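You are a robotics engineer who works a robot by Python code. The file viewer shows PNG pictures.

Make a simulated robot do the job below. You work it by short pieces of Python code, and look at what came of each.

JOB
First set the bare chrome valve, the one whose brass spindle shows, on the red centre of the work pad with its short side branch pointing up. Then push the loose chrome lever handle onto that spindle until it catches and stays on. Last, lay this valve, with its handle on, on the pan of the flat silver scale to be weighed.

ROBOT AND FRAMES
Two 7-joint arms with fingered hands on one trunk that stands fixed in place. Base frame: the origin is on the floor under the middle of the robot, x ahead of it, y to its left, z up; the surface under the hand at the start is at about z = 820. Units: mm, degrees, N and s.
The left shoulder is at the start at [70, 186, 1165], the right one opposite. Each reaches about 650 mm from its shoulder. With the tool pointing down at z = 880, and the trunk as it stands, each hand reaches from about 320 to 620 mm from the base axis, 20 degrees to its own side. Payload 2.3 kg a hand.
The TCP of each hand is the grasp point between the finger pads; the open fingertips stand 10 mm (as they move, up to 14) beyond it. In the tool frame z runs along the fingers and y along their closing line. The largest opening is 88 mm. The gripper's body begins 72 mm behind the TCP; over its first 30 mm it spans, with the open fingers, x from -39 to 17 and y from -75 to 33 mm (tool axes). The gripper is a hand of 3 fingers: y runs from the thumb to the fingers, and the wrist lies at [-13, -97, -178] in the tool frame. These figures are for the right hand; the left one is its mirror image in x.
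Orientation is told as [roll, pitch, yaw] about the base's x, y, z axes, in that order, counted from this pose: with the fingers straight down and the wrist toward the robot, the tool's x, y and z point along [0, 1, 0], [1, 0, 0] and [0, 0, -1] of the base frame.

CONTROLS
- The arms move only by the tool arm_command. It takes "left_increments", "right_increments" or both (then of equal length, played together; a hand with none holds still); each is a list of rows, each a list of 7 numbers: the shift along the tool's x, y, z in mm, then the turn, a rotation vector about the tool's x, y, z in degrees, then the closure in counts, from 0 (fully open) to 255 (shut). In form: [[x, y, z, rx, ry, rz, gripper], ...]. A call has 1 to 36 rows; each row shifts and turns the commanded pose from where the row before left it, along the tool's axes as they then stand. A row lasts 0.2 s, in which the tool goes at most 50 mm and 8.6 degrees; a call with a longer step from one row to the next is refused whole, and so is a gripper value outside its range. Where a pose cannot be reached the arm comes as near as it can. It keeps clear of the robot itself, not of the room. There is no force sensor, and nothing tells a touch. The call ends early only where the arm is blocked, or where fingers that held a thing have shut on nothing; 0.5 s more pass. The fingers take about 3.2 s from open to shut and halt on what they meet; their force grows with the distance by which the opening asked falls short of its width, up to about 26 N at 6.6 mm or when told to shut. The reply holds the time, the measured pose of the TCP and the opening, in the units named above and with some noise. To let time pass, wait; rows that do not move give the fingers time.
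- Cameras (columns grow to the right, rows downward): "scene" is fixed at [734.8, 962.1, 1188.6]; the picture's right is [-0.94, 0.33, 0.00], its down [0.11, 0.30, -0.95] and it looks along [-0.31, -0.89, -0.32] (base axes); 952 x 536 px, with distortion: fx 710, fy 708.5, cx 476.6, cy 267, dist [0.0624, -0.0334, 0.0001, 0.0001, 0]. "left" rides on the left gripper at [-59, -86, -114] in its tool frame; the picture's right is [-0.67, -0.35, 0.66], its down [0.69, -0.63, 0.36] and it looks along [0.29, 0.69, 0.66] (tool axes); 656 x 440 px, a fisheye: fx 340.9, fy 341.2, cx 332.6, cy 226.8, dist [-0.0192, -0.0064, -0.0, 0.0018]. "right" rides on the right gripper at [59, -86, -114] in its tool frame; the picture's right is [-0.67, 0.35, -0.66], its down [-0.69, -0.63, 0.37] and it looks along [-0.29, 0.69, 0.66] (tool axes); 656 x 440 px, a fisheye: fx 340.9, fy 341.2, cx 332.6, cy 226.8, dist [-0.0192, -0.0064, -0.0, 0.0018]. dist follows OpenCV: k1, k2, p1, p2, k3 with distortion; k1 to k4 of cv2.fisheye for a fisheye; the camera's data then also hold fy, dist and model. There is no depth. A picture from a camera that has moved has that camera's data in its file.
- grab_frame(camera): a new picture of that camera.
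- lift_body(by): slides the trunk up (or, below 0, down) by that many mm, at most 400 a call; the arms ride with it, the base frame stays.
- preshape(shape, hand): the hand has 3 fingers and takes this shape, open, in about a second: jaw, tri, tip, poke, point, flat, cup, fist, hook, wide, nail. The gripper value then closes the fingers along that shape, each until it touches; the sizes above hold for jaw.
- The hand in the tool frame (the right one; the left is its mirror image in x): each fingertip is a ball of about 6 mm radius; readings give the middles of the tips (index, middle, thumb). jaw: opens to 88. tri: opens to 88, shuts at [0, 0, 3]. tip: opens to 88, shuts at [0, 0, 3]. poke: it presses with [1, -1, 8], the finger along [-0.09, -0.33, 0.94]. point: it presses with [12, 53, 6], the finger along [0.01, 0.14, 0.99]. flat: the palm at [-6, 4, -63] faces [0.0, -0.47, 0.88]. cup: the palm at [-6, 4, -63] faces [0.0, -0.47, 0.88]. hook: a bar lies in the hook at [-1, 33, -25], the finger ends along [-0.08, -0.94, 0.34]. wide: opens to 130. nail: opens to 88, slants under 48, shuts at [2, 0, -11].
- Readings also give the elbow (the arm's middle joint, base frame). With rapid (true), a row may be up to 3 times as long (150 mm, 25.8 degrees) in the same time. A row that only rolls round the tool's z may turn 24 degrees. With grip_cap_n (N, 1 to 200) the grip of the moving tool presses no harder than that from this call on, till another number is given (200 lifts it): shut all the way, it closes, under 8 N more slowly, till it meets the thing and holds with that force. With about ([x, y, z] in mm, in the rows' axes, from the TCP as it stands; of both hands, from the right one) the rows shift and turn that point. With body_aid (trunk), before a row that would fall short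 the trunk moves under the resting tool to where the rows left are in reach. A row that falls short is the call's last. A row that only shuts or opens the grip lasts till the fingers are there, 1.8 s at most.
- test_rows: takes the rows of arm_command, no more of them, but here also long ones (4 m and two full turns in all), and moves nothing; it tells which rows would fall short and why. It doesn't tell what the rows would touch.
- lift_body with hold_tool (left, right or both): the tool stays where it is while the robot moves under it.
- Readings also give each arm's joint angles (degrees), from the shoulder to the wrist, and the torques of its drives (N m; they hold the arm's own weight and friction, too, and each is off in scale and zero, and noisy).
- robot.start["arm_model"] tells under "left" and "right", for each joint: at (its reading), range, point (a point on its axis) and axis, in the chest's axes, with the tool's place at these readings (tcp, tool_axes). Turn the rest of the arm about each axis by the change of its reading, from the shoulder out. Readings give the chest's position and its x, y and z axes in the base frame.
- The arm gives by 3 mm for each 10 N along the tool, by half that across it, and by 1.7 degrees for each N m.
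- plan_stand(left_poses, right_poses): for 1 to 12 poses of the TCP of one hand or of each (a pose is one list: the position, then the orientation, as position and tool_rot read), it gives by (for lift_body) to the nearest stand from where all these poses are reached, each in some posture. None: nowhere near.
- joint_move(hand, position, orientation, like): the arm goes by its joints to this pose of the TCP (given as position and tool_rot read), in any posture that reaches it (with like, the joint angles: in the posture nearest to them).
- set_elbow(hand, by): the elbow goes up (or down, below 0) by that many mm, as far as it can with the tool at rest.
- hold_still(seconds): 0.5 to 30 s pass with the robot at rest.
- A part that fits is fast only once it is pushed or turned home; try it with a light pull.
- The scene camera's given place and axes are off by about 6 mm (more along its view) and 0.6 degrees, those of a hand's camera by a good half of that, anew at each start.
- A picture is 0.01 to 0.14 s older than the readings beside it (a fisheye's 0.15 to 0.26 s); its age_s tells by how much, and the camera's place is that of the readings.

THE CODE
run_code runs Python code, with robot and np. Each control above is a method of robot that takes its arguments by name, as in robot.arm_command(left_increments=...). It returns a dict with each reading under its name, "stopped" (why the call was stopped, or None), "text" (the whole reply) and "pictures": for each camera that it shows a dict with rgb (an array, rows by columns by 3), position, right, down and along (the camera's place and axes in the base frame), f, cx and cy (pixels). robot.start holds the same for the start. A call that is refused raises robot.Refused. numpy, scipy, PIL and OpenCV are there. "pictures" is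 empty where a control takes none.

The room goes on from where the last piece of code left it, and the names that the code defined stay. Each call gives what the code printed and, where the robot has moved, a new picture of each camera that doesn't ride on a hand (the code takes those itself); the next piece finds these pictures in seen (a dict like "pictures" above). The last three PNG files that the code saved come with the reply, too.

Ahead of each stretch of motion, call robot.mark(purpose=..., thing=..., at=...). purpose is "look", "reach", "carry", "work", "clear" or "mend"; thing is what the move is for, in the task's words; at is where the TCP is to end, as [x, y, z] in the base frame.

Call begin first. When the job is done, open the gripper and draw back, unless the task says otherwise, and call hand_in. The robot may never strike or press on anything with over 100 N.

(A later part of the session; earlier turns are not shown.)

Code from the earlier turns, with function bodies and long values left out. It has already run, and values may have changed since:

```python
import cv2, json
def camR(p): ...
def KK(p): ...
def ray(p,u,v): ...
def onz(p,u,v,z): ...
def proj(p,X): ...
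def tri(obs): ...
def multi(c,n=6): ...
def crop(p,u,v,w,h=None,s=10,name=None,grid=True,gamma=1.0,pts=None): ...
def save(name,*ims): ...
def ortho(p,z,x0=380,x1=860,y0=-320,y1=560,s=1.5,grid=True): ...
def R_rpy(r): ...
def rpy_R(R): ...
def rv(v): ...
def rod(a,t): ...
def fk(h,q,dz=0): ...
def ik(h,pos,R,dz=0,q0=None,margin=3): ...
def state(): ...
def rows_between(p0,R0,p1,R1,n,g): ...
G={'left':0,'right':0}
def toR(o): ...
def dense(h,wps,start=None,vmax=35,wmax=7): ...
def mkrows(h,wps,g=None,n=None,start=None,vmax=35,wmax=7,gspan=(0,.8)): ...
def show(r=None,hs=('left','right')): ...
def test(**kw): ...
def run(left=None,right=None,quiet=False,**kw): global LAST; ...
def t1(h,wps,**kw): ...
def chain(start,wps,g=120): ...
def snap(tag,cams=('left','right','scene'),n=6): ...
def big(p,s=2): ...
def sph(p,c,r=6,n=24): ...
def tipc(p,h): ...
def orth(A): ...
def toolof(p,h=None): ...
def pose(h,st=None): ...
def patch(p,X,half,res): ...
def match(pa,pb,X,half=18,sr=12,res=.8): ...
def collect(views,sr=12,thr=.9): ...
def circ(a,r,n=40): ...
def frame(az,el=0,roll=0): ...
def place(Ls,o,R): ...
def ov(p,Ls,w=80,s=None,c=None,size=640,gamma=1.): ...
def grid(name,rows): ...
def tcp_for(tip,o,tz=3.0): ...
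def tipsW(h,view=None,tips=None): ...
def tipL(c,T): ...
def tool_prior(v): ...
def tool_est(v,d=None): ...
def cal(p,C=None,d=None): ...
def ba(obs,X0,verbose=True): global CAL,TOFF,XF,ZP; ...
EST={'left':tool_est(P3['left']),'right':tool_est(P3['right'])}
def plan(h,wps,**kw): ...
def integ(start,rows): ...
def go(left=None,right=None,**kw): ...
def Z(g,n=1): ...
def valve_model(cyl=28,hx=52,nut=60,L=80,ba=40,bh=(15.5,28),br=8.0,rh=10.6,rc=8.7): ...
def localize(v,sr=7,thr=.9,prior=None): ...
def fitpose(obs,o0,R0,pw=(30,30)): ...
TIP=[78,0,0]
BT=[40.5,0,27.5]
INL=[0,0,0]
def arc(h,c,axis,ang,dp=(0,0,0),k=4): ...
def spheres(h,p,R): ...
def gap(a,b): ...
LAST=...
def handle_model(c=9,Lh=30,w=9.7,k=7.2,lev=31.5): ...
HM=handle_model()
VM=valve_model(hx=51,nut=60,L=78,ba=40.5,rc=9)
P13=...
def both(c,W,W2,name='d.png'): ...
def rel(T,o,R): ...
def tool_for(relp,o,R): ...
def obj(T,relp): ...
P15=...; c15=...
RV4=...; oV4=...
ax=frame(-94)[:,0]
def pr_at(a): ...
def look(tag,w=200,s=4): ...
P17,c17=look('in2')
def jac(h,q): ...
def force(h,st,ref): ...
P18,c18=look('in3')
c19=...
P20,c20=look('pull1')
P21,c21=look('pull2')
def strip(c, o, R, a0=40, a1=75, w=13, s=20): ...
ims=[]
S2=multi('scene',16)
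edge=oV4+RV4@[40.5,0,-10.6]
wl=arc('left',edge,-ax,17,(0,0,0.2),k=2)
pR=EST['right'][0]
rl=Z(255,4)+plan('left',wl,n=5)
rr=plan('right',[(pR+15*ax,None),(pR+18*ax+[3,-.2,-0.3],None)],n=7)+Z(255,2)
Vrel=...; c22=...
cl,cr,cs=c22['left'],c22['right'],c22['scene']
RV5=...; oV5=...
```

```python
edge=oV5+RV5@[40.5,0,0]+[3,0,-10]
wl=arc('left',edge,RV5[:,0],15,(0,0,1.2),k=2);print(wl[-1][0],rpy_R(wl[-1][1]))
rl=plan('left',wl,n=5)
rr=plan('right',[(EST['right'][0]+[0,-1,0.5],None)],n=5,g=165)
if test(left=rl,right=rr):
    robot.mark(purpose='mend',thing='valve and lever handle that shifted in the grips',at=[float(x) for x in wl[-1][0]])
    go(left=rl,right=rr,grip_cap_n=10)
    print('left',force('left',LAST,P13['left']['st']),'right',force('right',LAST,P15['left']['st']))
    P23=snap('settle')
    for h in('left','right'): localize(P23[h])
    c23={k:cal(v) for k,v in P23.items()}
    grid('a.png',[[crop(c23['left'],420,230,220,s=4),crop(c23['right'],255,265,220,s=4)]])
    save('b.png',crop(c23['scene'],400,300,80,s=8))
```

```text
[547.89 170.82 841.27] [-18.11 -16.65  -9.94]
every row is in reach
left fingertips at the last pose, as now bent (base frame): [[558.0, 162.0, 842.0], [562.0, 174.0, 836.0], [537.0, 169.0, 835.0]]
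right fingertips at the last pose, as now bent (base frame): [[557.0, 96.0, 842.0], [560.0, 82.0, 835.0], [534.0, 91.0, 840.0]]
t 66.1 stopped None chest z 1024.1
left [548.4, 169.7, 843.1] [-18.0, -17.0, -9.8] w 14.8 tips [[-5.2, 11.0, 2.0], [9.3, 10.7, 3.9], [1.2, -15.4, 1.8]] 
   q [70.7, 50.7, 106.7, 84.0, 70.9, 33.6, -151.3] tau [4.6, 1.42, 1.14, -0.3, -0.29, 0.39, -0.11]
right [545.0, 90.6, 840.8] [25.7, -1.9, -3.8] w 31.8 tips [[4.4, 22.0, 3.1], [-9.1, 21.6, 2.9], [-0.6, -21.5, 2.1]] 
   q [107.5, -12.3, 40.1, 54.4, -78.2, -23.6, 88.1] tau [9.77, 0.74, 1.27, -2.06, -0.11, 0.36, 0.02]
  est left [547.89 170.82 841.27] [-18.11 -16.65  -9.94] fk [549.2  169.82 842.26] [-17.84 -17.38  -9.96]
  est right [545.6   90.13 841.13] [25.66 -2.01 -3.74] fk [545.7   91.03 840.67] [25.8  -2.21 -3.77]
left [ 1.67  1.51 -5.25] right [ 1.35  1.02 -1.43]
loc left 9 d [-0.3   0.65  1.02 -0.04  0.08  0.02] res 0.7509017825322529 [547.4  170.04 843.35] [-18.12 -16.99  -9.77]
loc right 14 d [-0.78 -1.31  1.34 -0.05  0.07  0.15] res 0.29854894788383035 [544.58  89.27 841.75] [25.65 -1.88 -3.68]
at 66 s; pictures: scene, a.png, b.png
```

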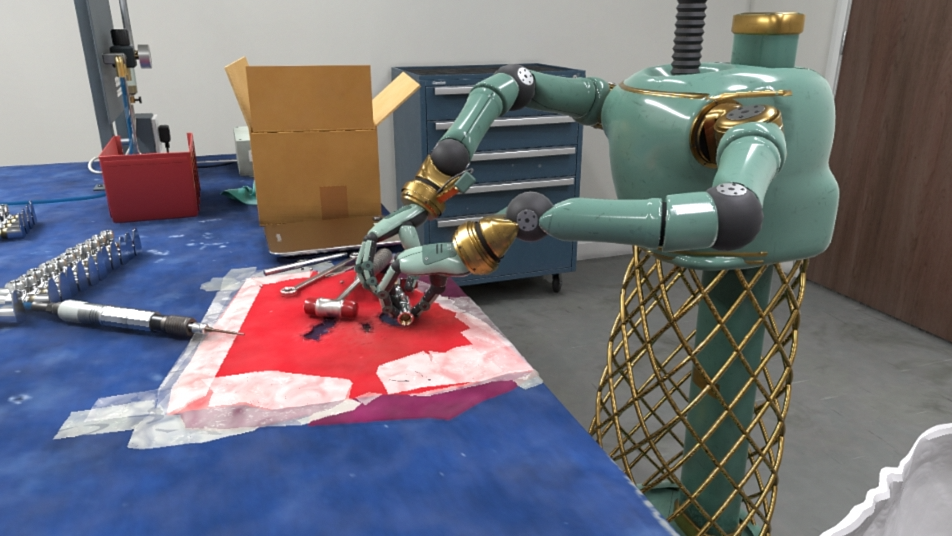

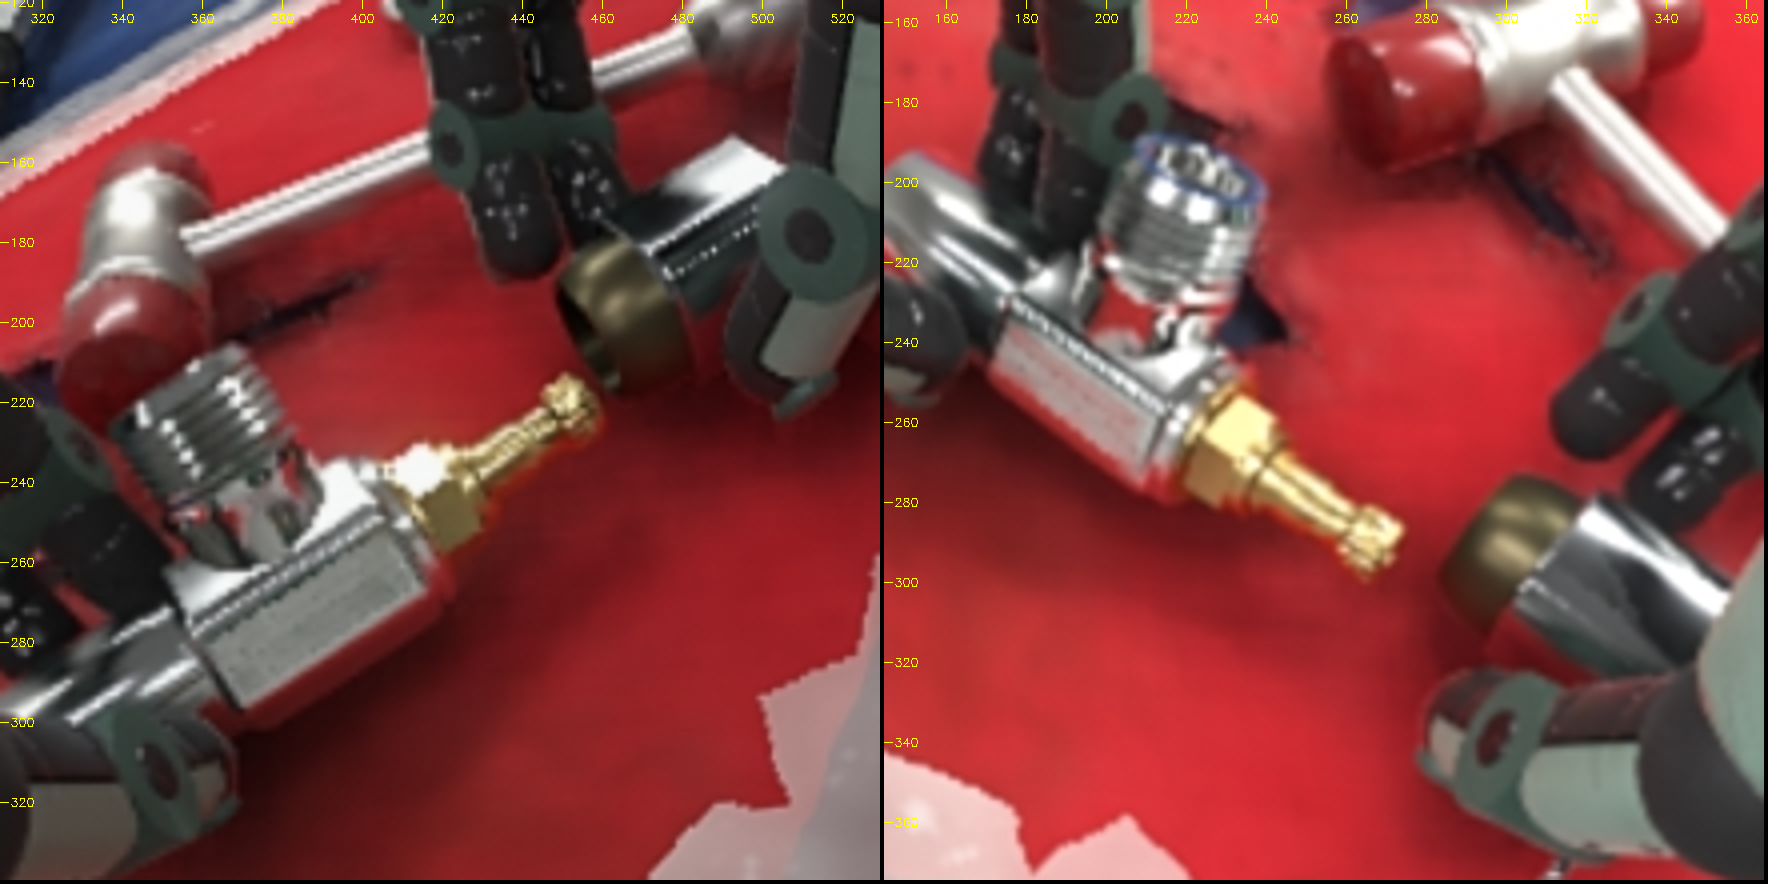

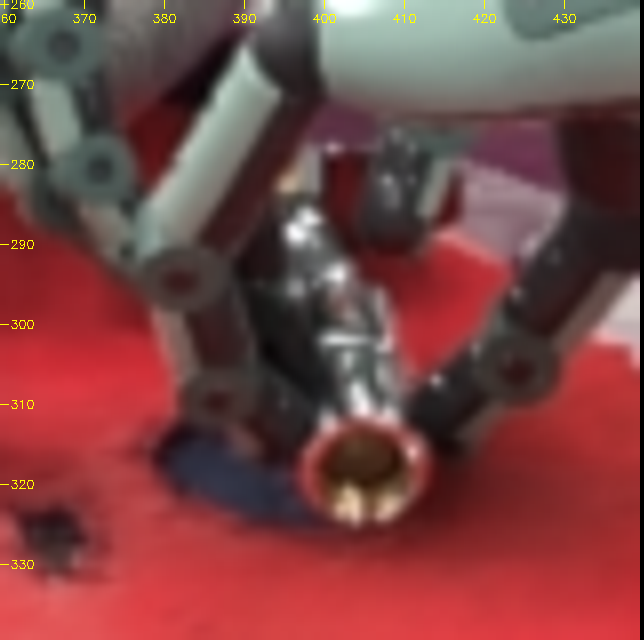

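```python
cl,cr,cs=c23['left'],c23['right'],c23['scene']
oV6,RV6=fitpose([(cl,TIP,(455.5,219),.5),(cr,TIP,(269.5,292),.5),(cl,[61,0,0],(427.5,238.5),1),(cr,[61,0,0],(240,271),1),(cs,INL,(404.7,318),.7),(cl,BT,(353,216),1.5),(cr,BT,(223,197),1)],oV4,RV4)
m6,e=tri([(cl,457,204),(cr,290.5,286)]);print(oV6+RV6@TIP,m6,e)
W=place(VM,oV6,RV6);W2=place(HM,m6,frame(-102,0,180));both(c23,W,W2)
```

```text
o [552.05 186.79 836.09] az -100.3 el 2.1 roll -23.9 res [ 0.28 -0.61  0.32 -0.1  -1.93  1.26 -0.81  0.69 -0.02  0.33  0.53 -1.07  0.08  0.64]
[538.14 110.09 838.92] [545.42 102.68 839.25] [0.2394134530456788, 0.2394134530456219]
at 66 s; pictures: d.png
```

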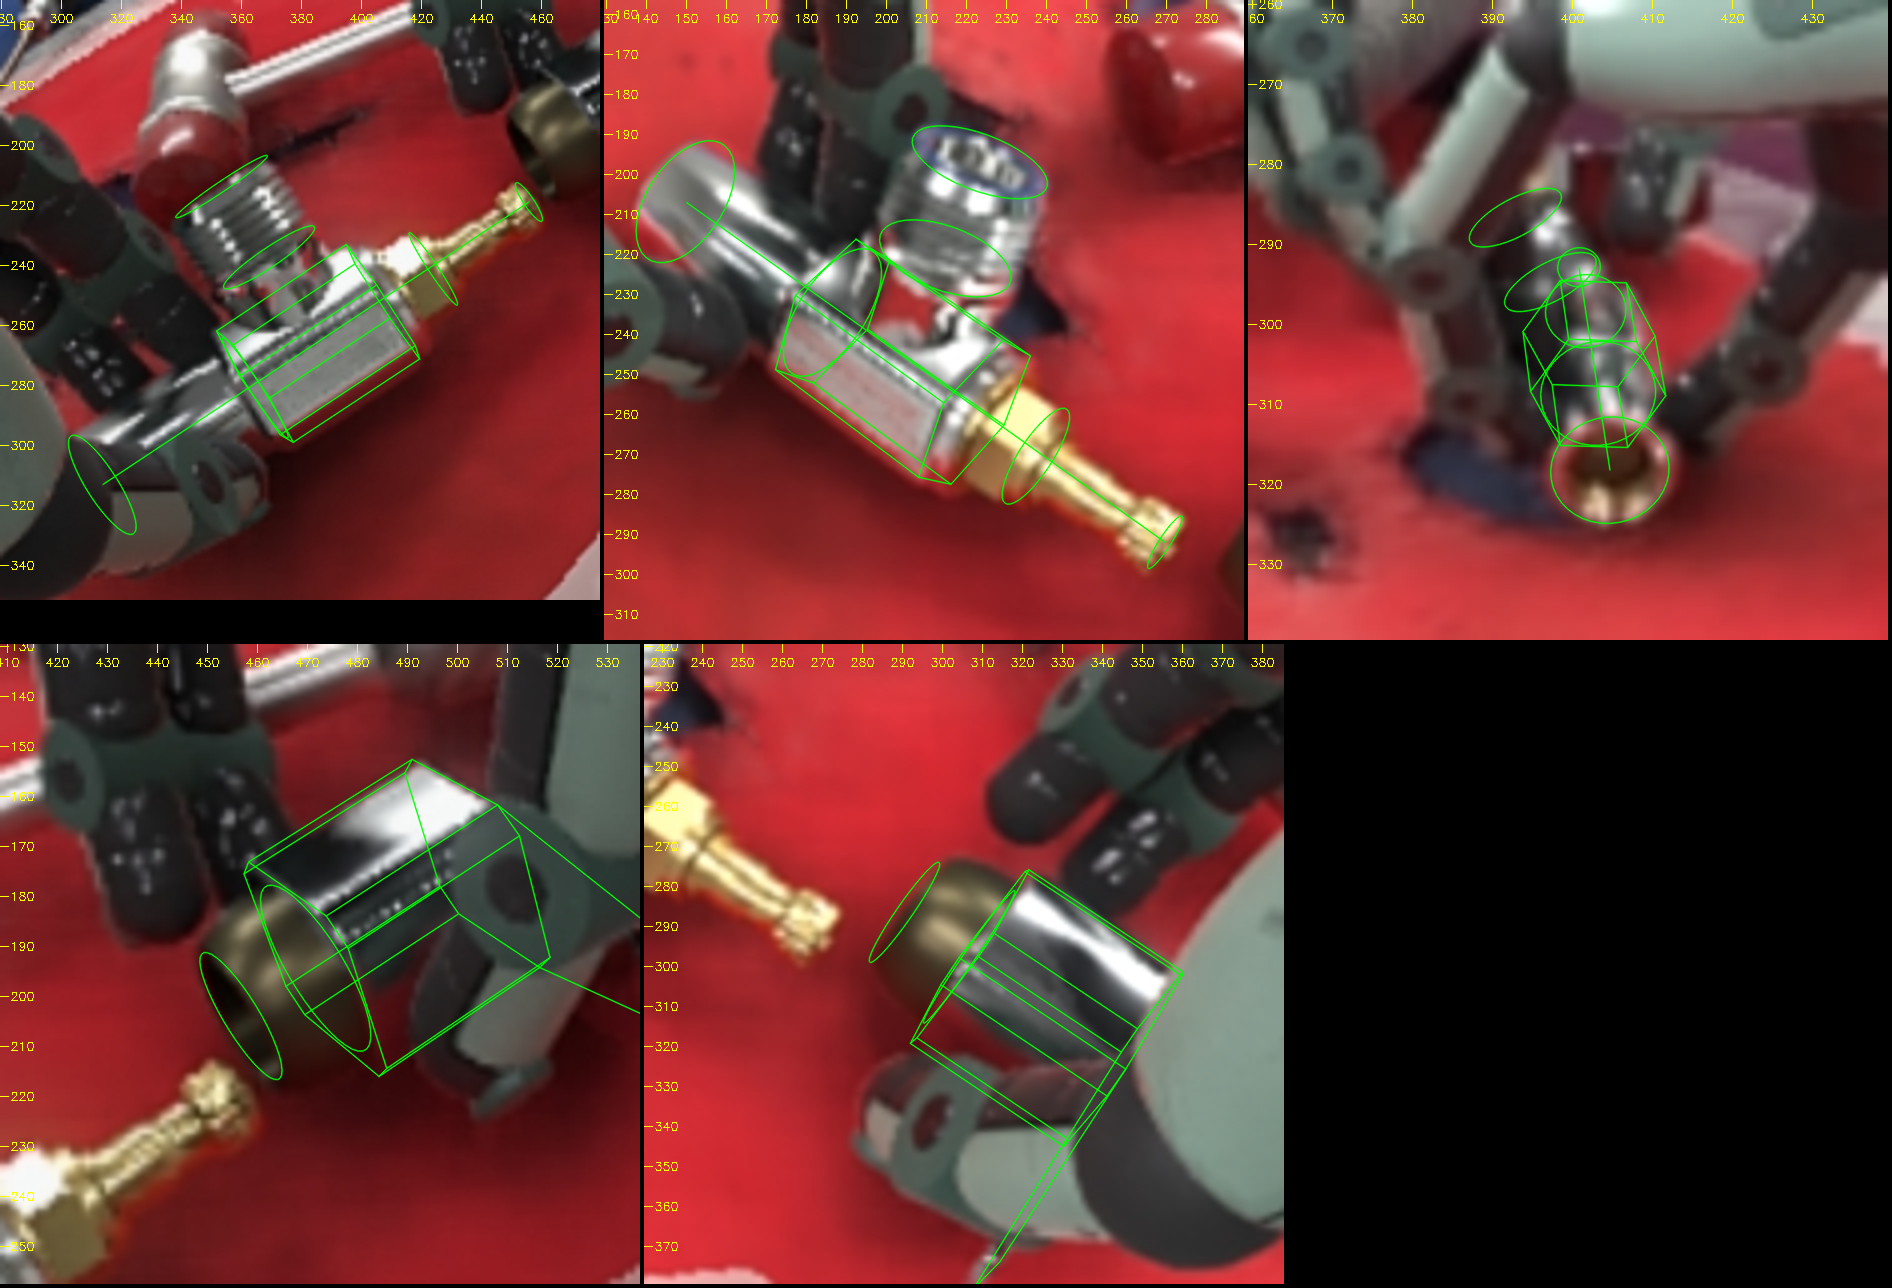

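```python
m6=onz(cr,290.5,286,837.8);t6=onz(cr,269.5,292,837.5);print(m6,t6)
EST['right']=((tool_est(P23['right'])[0]+EST['right'][0])/2,EST['right'][1])
RH6=frame(-101,0,180);oR=[26,-2,-11];gR=tcp_for(m6+RH6@[16,0,0]+[0,0,0.5],oR)+[0.3,0,0];print(gR,EST['right'][0])
robot.mark(purpose='mend',thing='loose chrome lever handle',at=[float(x) for x in gR])
go(right=plan('right',[(gR,oR)],n=3)+Z(255),grip_cap_n=10)
ax=frame(-100.3)[:,0]
d=t6+5*ax-m6;d[2]=0.3;print(d)
go(right=plan('right',[(gR+d/2+[0,0,1],None),(gR+d,[26,-2,-10.3])],n=4))
print('right',force('right',LAST,P15['left']['st']))
def look2(tag):
    P=snap(tag)
    for h in('left','right'): localize(P[h])
    c={k:cal(v) for k,v in P.items()}
    grid('a.png',[[crop(c['left'],420,230,220,s=4),crop(c['right'],255,265,220,s=4)]]);return P,c
P24,c24=look2('align2')
grid('b.png',[[crop(c24['left'],460,215,80,s=10),crop(c24['right'],280,285,80,s=10)]])
```

```text
[546.65 102.84 837.8 ] [538.96 110.25 837.5 ]
[543.56  85.86 840.99] [545.09  89.7  841.44]
t 68.4 stopped None chest z 1023.6
right [543.1, 85.9, 840.2] [26.1, -2.0, -11.0] w 17.9 tips [[4.3, 14.0, 2.7], [-9.3, 13.4, 2.9], [1.1, -14.8, 2.5]] 
   q [110.8, -15.3, 35.7, 58.0, -83.5, -25.4, 105.3] tau [9.92, 1.35, 0.97, -2.29, -0.2, 0.16, 0.02]
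  est right [543.56  85.86 840.99] [ 26.  -2. -11.] fk [543.96  87.   840.33] [ 26.27  -2.02 -11.02]
[-8.59  2.49  0.3 ]
t 69.7 stopped None chest z 1023.6
right [533.5, 89.7, 841.7] [26.0, -1.8, -10.5] w 17.2 tips [[4.3, 14.0, 2.7], [-9.4, 11.7, 3.8], [1.0, -16.1, 2.7]] 
   q [113.5, -16.2, 34.1, 62.3, -85.6, -24.0, 110.7] tau [10.39, 1.95, 0.79, -1.92, -0.25, 0.24, 0.05]
  est right [534.97  88.35 841.29] [ 26.   -2.  -10.3] fk [534.1   89.94 840.48] [ 26.15  -1.98 -10.54]
right [ 1.99 -0.01 -0.92]
loc left 8 d [-0.2   0.42  0.93  0.01  0.06  0.13] res 0.6879284847080811 [547.56 169.81 843.27] [-18.06 -17.    -9.69]
loc right 13 d [ 0.35 -0.41  0.56 -0.06  0.05  0.23] res 0.5349563626448344 [534.16  89.35 841.97] [ 25.94  -1.74 -10.29]
at 70 s; pictures: scene, a.png, b.png
```

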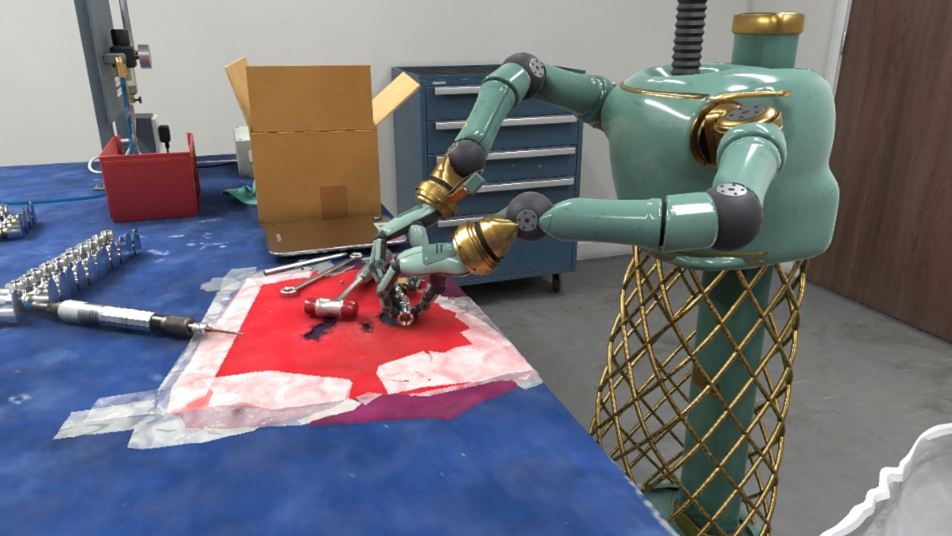

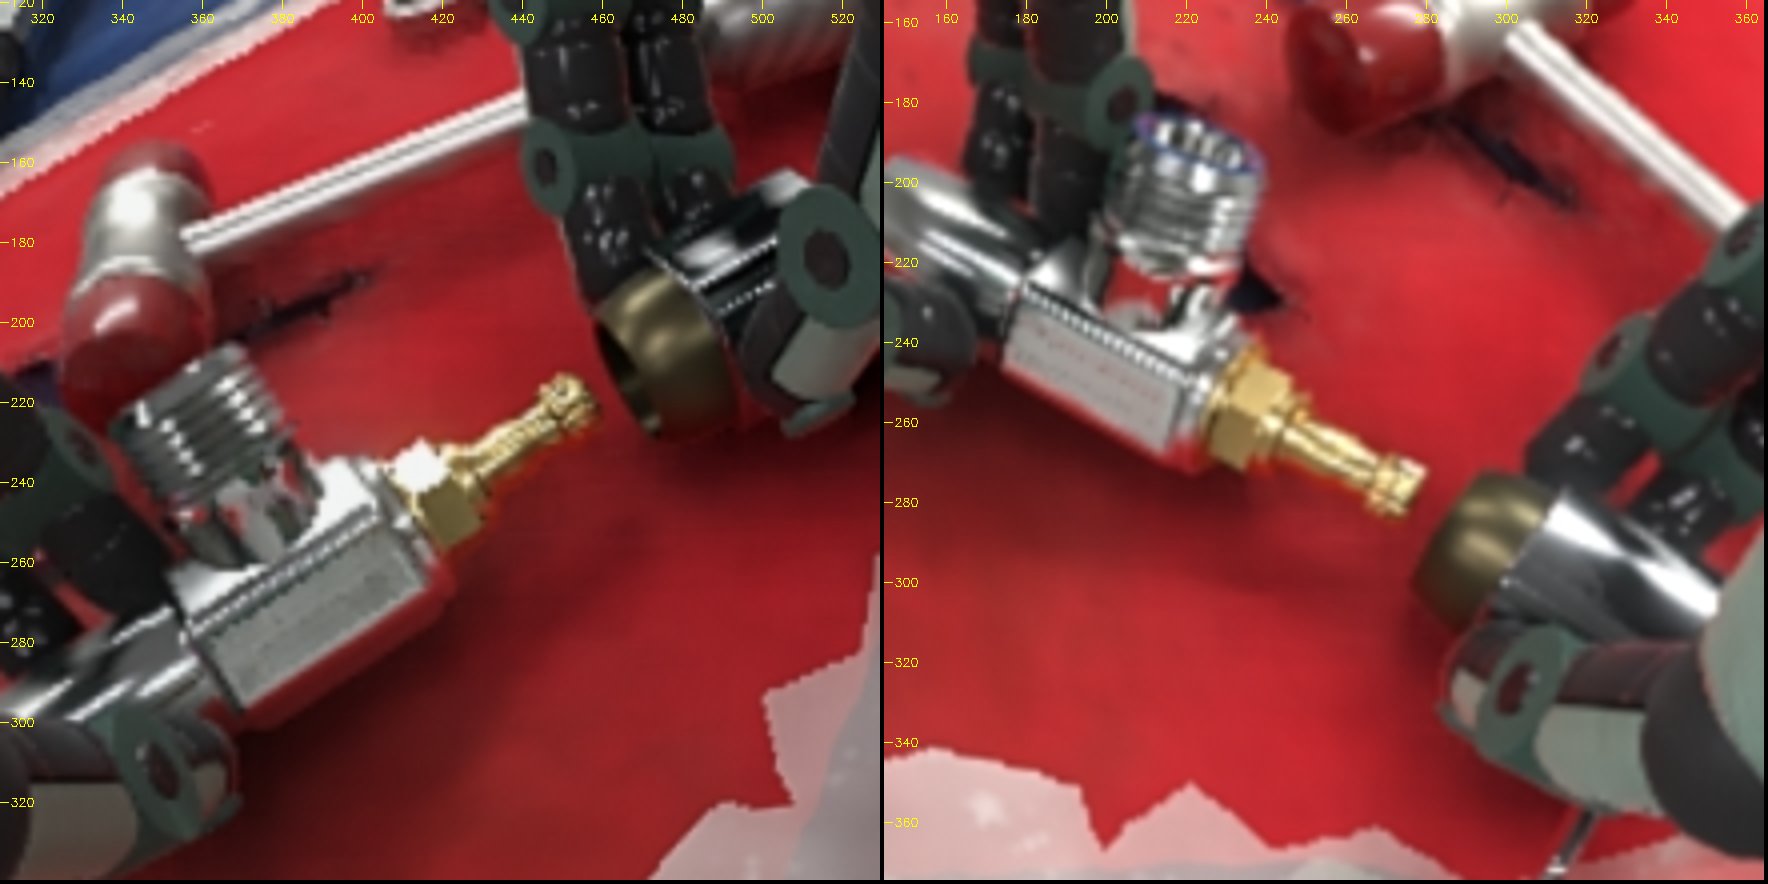

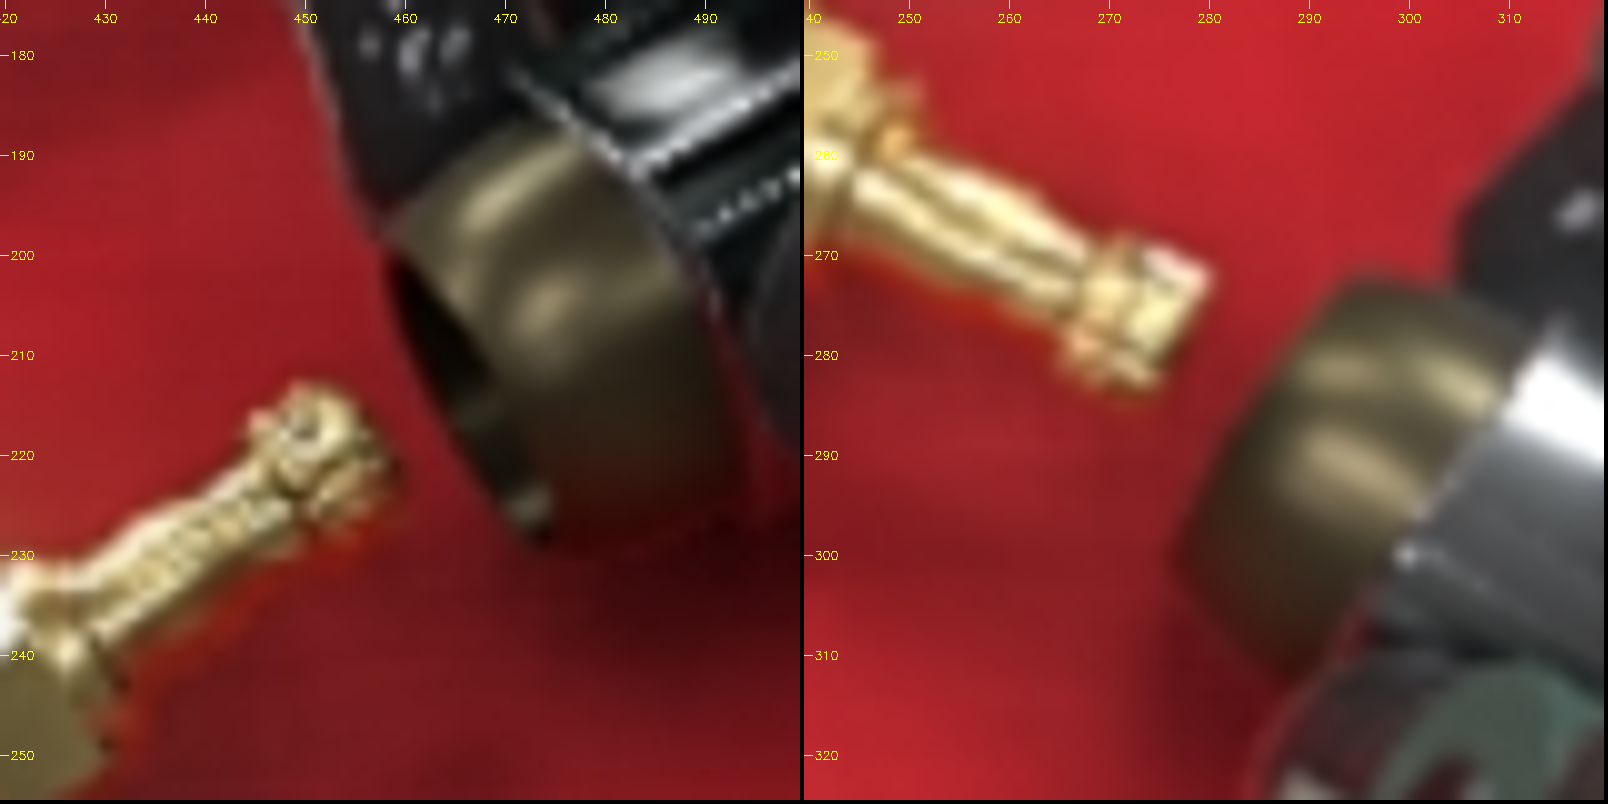

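```python
cl,cr=c24['left'],c24['right']
t,e=tri([(cl,455.5,219),(cr,277,277.5)]);m,e2=tri([(cl,466.3,214.3),(cr,285,286.3)]);F=frame(-100.3);d=F.T@(m-t);print(t,m,d)
a_=onz(cr,294,272,841);b_=onz(cr,276.5,300,833.5);print('mouth edge dir',np.degrees(np.arctan2(*(a_-b_)[[1,0]])))
p,R=EST['right'];Q=rv([0,0,4]);mm=p+(m-cr['tool'][0])
p1=mm+Q@(p-mm)-F@[0,d[1],np.clip(d[2],-.7,.7)];R1=Q@R;a_now=78+d[0]
rows=plan('right',[(p1-1.5*ax,R1),(p1-(a_now-72)*ax,R1),(p1-(a_now-58.5)*ax,R1)],n=10,vmax=6,wmax=2)
robot.mark(purpose='work',thing='push the lever handle onto the spindle',at=[float(x) for x in p1-(a_now-58.5)*ax])
go(right=rows)
print('right',force('right',LAST,P24['left']['st']))
P25,c25=look2('in5')
```

```text
[539.49 109.65 838.04] [536.25 104.97 838.51] [ 5.18 -2.35  0.47]
mouth edge dir -14.846130177406819
t 72.1 stopped None chest z 1023.6
right [542.3, 113.1, 841.1] [26.1, -1.7, -6.6] w 16.3 tips [[5.1, 13.1, 2.9], [-9.0, 12.4, 2.8], [-0.5, -16.5, 2.2]] 
   q [105.7, -17.3, 40.9, 48.7, -78.0, -27.8, 91.2] tau [9.93, 0.29, 1.72, -1.62, -0.04, 0.88, 0.15]
  est right [542.79 112.11 840.83] [26.  -2.  -6.3] fk [542.93 112.37 840.86] [26.2  -1.9  -6.63]
right [ 1.04  4.45 -1.38]
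loc left 9 d [-0.39  0.96  0.95  0.    0.09  0.06] res 0.6539354077702343 [547.63 170.71 842.89] [-18.02 -16.97  -9.75]
loc right 11 d [-1.45 -0.7   0.35 -0.08 -0.01  0.04] res 0.3396061859534427 [542.1  112.07 841.67] [26.05 -1.75 -6.55]
at 72 s; pictures: scene, a.png
```

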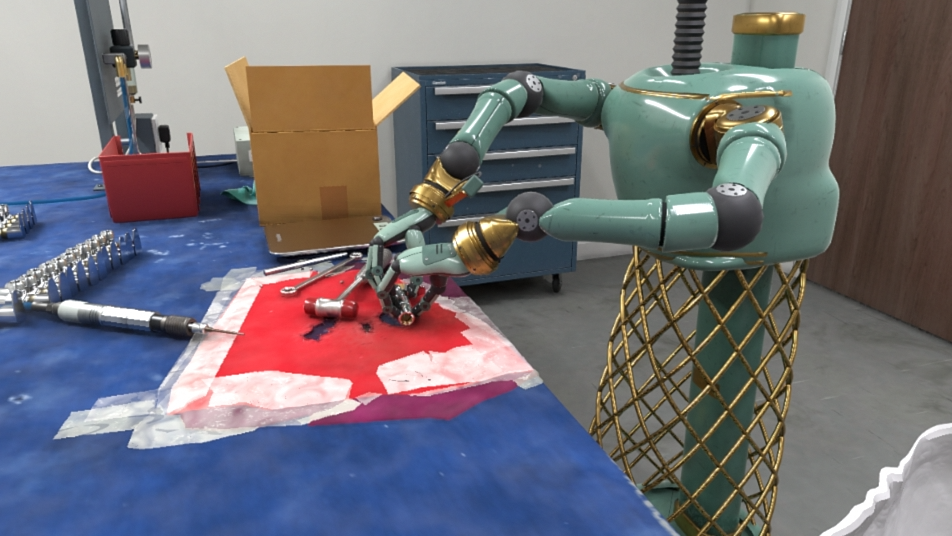

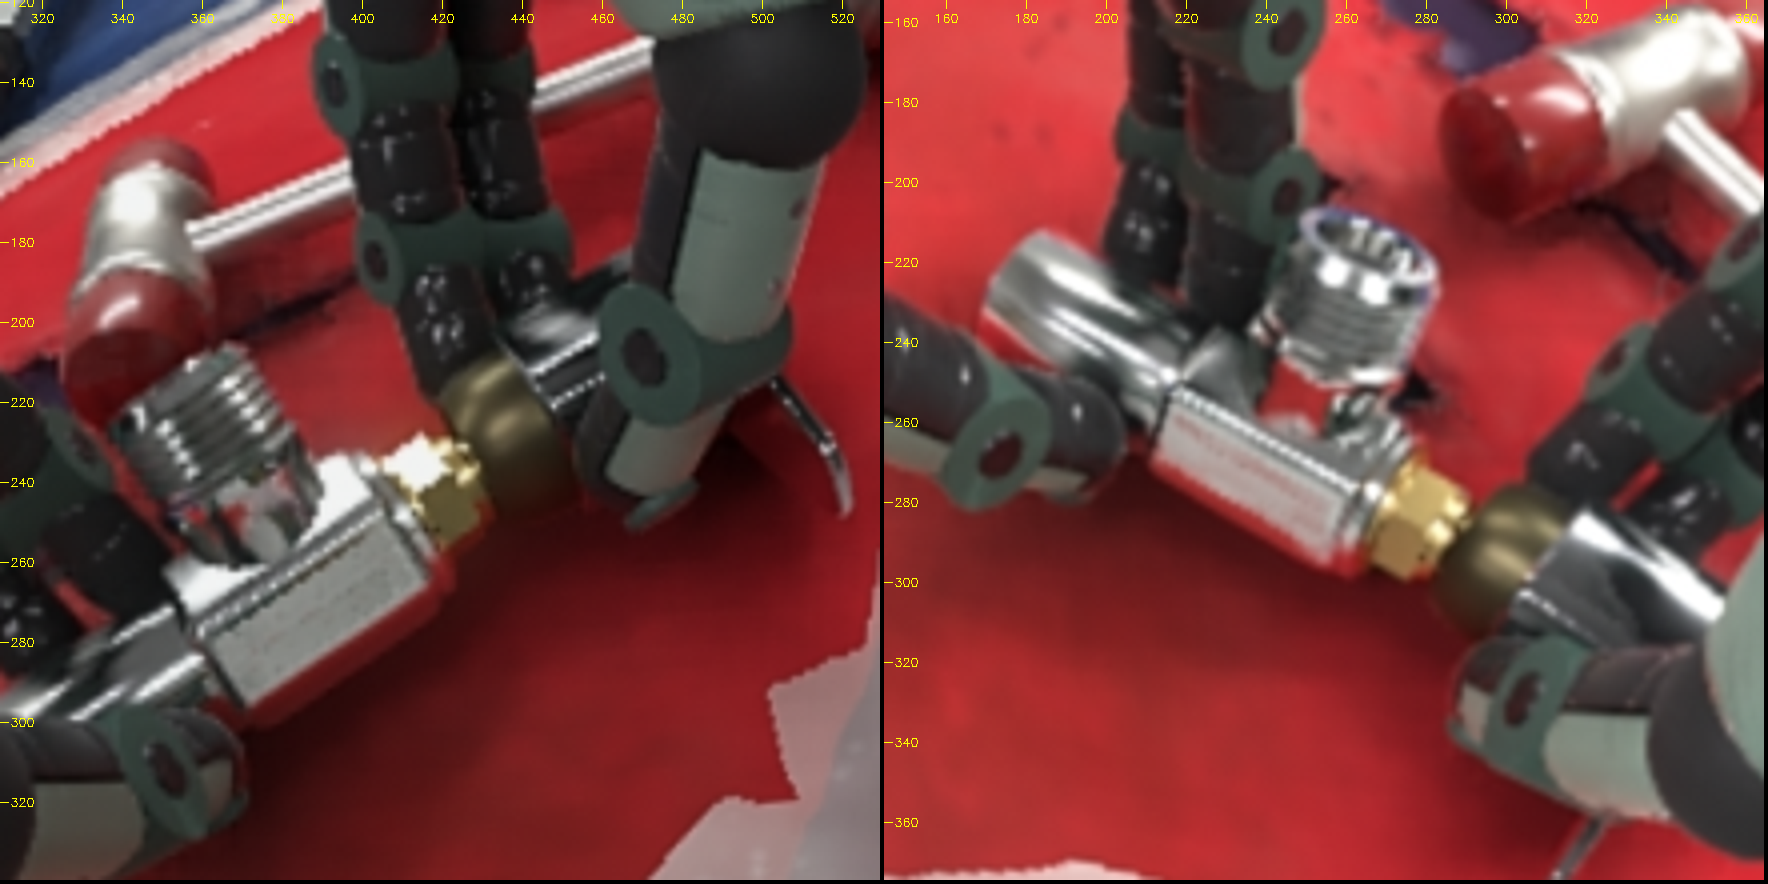

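```python
oS=[24,0,-100];cS_=oV6+45*ax;cS_[2]=838
pL,RL=EST['left'];pR,RR=EST['right']
G['left']=150;G['right']=150
best=[]
for via in [[],[([548,165,880],[-5,-25,-20])],[([548,165,880],[10,-25,-15])],[([548,165,880],[20,-20,-20])],[([548,165,880],[0,-35,-30])],[([548,165,880],[24,0,-20])],[([548,165,880],[15,-12,-40])]]:
    rl=plan('left',[(pL-22*RL[:,2],RL)]+via+[(cS_+[-10,2,52],oS)],vmax=25)
    rr=plan('right',[(pR+[0,0,22],None),([508,20,890],[26,-2,-7])],n=12)+Z(150,len(rl)-12)
    ex=chain(integ(EST['left'],rl),[(cS_+[0,0,3],oS,3)],150)
    r=robot.test_rows(left_increments=rl+ex,right_increments=rr+Z(150,3));print(via,len(rl),r['text'].split('\n')[0][:200],r['text'].split('\n')[1][-75:])
G['left']=255;G['right']=255
print(cS_+[0,0,3]+np.array(LAST['left_fingertips'])@R_rpy(oS).T)
```

```text
[] 17 left hand would fall short: row 5, 6, 7, 8, 9, 10, 11, 12, 13, 14, 15, 16 (row 5: joint 7 at its end (1 is at the shoulder); short by 2.0 mm and 7.0 degrees; another posture of the arm reaches the las ame): [[541.0, 131.0, 835.0], [553.0, 130.0, 840.0], [549.0, 156.0, 838.0]]
[([548, 165, 880], [-5, -25, -20])] 17 every row is in reach ame): [[541.0, 132.0, 835.0], [554.0, 130.0, 840.0], [549.0, 156.0, 838.0]]
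[([548, 165, 880], [10, -25, -15])] 20 every row is in reach ame): [[541.0, 131.0, 834.0], [554.0, 130.0, 840.0], [549.0, 156.0, 837.0]]
[([548, 165, 880], [20, -20, -20])] 20 every row is in reach ame): [[541.0, 132.0, 834.0], [553.0, 130.0, 840.0], [549.0, 156.0, 837.0]]
[([548, 165, 880], [0, -35, -30])] 18 every row is in reach ame): [[541.0, 132.0, 835.0], [554.0, 130.0, 841.0], [549.0, 156.0, 838.0]]
[([548, 165, 880], [24, 0, -20])] 21 left hand would fall short: row 13, 14, 15, 16, 17, 18, 19, 20 (row 13: joint 7 at its end (1 is at the shoulder); short by 2.0 mm and 7.0 degrees; another posture of the arm reaches the last pose; wi ame): [[541.0, 131.0, 834.0], [553.0, 130.0, 840.0], [549.0, 156.0, 837.0]]
[([548, 165, 880], [15, -12, -40])] 18 left hand would fall short: row 9, 10, 11, 12, 13, 14, 15, 16, 17, 19 (row 9: joint 7 at its end (1 is at the shoulder); short by 3.0 mm and 7.0 degrees; another posture of the arm reaches the last po ame): [[541.0, 131.0, 835.0], [553.0, 130.0, 840.0], [549.0, 156.0, 838.0]]
[[539.14 133.01 835.77]
 [552.   131.15 841.99]
 [547.99 157.65 839.06]]
at 72 s; pictures: scene
```

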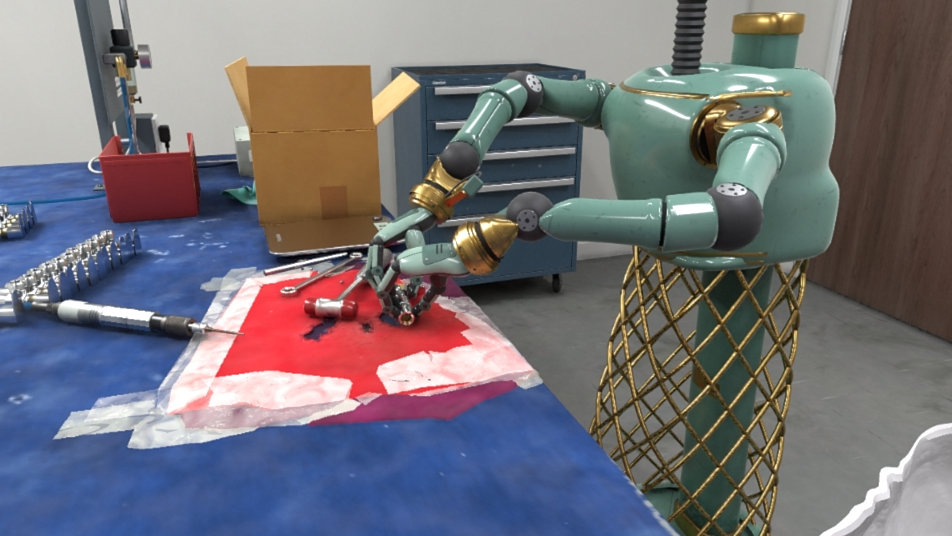

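```python
G['left']=150;G['right']=150
rl=plan('left',[(pL+[-3,7,22],RL),([548,172,886],[-5,-26,-20]),(cS_+[-10,2,54],oS)],vmax=20)
rr=plan('right',[(pR+[0,-3,20],None),([508,20,890],[26,-2,-7])],n=9)+Z(150,len(rl)-9)
G['left']=255;G['right']=255
gs=[round(gap(integ(EST['left'],rl[:i]),integ(EST['right'],rr[:i]))) for i in range(len(rl)+1)];print(gs)
ex=chain(integ(EST['left'],rl),[(cS_+[0,0,3],oS,3)],150)
if min(gs)>=10 and test(left=rl+ex,right=rr+Z(150,3)):
    robot.mark(purpose='clear',thing='valve and lever handle',at=[float(x) for x in pR])
    go(left=Z(150),right=Z(150))
    robot.mark(purpose='reach',thing='both ends of valve and lever handle, to press the handle home',at=[float(x) for x in cS_+[0,0,3]])
    go(left=rl,right=rr)
    LAST=robot.preshape(shape='wide',hand='left');G['left']=0;show()
    P26=snap('preS')
    for h in('left','right'): localize(P26[h])
    c26={k:cal(v) for k,v in P26.items()}
    save('a.png',big(P26['left'],1.4),big(P26['right'],1.4))
    grid('d.png',[[ov(c26['left'],[],160,s=5,c=cS_),ov(c26['right'],[],130,s=6,c=cS_)],[ov(c26['scene'],[],64,s=10,c=cS_)]])
```

```text
[18, 21, 26, 36, 51, 67, 86, 105, 109, 108, 102, 96, 92, 88, 84, 82, 80, 79, 79]
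every row is in reach
left fingertips at the last pose, as now bent (base frame): [[541.0, 132.0, 834.0], [554.0, 130.0, 840.0], [549.0, 156.0, 837.0]]
right fingertips at the last pose, as now bent (base frame): [[521.0, 24.0, 890.0], [519.0, 11.0, 884.0], [492.0, 22.0, 887.0]]
t 73.7 stopped None chest z 1024.1
left [549.1, 171.4, 843.3] [-18.0, -17.0, -9.8] w 37.8 tips [[-6.3, 24.6, 2.4], [10.2, 23.3, 3.0], [-1.1, -25.6, 2.4]] 
   q [71.0, 50.7, 106.7, 84.1, 70.8, 33.9, -151.1] tau [3.07, 0.49, 0.2, 0.07, 0.12, 0.9, -0.14]
right [541.6, 112.7, 839.8] [26.1, -1.7, -6.6] w 35.2 tips [[5.0, 24.4, 3.8], [-11.6, 24.8, 3.1], [0.0, -24.8, 2.3]] 
   q [105.8, -17.4, 40.7, 48.9, -78.1, -27.7, 91.6] tau [9.48, 1.16, 1.04, -2.25, -0.16, 0.32, -0.01]
  est left [547.89 170.82 841.27] [-18.11 -16.65  -9.94] fk [549.48 169.79 844.12] [-17.75 -17.41  -9.94]
  est right [542.79 112.11 840.83] [26.  -2.  -6.3] fk [542.43 112.66 840.98] [26.19 -1.91 -6.65]
t 79.3 stopped None chest z 1025.7
left [535.9, 143.9, 889.0] [24.4, 0.1, -100.0] w 36.2 tips [[-6.3, 24.6, 2.4], [10.2, 23.3, 3.0], [-0.2, -24.7, 2.7]] 
   q [117.8, 13.0, 9.0, 47.9, 31.7, -64.5, -129.4] tau [8.09, -0.13, 0.64, -2.26, 0.36, -0.07, 0.07]
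right [508.7, 19.2, 890.0] [26.1, -1.7, -7.2] w 35.2 tips [[5.0, 24.4, 3.8], [-11.6, 24.8, 3.1], [0.0, -24.8, 2.3]] 
   q [131.5, -0.6, 32.2, 89.6, -97.0, -16.4, 118.5] tau [8.61, 1.28, 1.18, -2.22, -0.04, 0.03, -0.02]
  est left [534.   144.51 892.  ] [  24.    0. -100.] fk [534.21 144.63 891.72] [ 24.8    0.31 -99.98]
  est right [508.  20. 890.] [26. -2. -7.] fk [506.61  20.46 892.27] [26.27 -2.05 -7.02]
t 80.2 stopped None chest z 1025.7
left [535.9, 143.9, 889.2] [24.4, 0.1, -100.0] w 126.8 tips [[-5.0, 70.7, -11.3], [9.8, 68.3, -8.3], [-0.1, -70.0, -11.0]] 
   q [117.8, 13.0, 9.0, 47.9, 31.7, -64.5, -129.4] tau [7.85, -0.31, 0.69, -2.19, 0.36, -0.06, 0.03]
right [508.9, 19.6, 889.7] [26.1, -1.7, -7.2] w 35.2 tips [[5.0, 24.4, 3.8], [-11.6, 24.8, 3.1], [0.0, -24.8, 2.3]] 
   q [131.4, -0.7, 32.2, 89.4, -96.8, -16.4, 118.4] tau [8.9, 1.18, 1.09, -2.12, -0.12, 0.04, 0.03]
loc left 11 d [ 0.55 -0.99  0.06 -0.01 -0.04 -0.13] res 0.30058544404180054 [535.7  143.28 889.65] [  24.44    0.08 -100.1 ]
loc right 12 d [-0.32 -0.1   0.99  0.03 -0.06  0.08] res 0.16981509850731413 [508.45  20.03 890.34] [26.1  -1.73 -7.04]
at 80 s; pictures: scene, a.png, d.png
```

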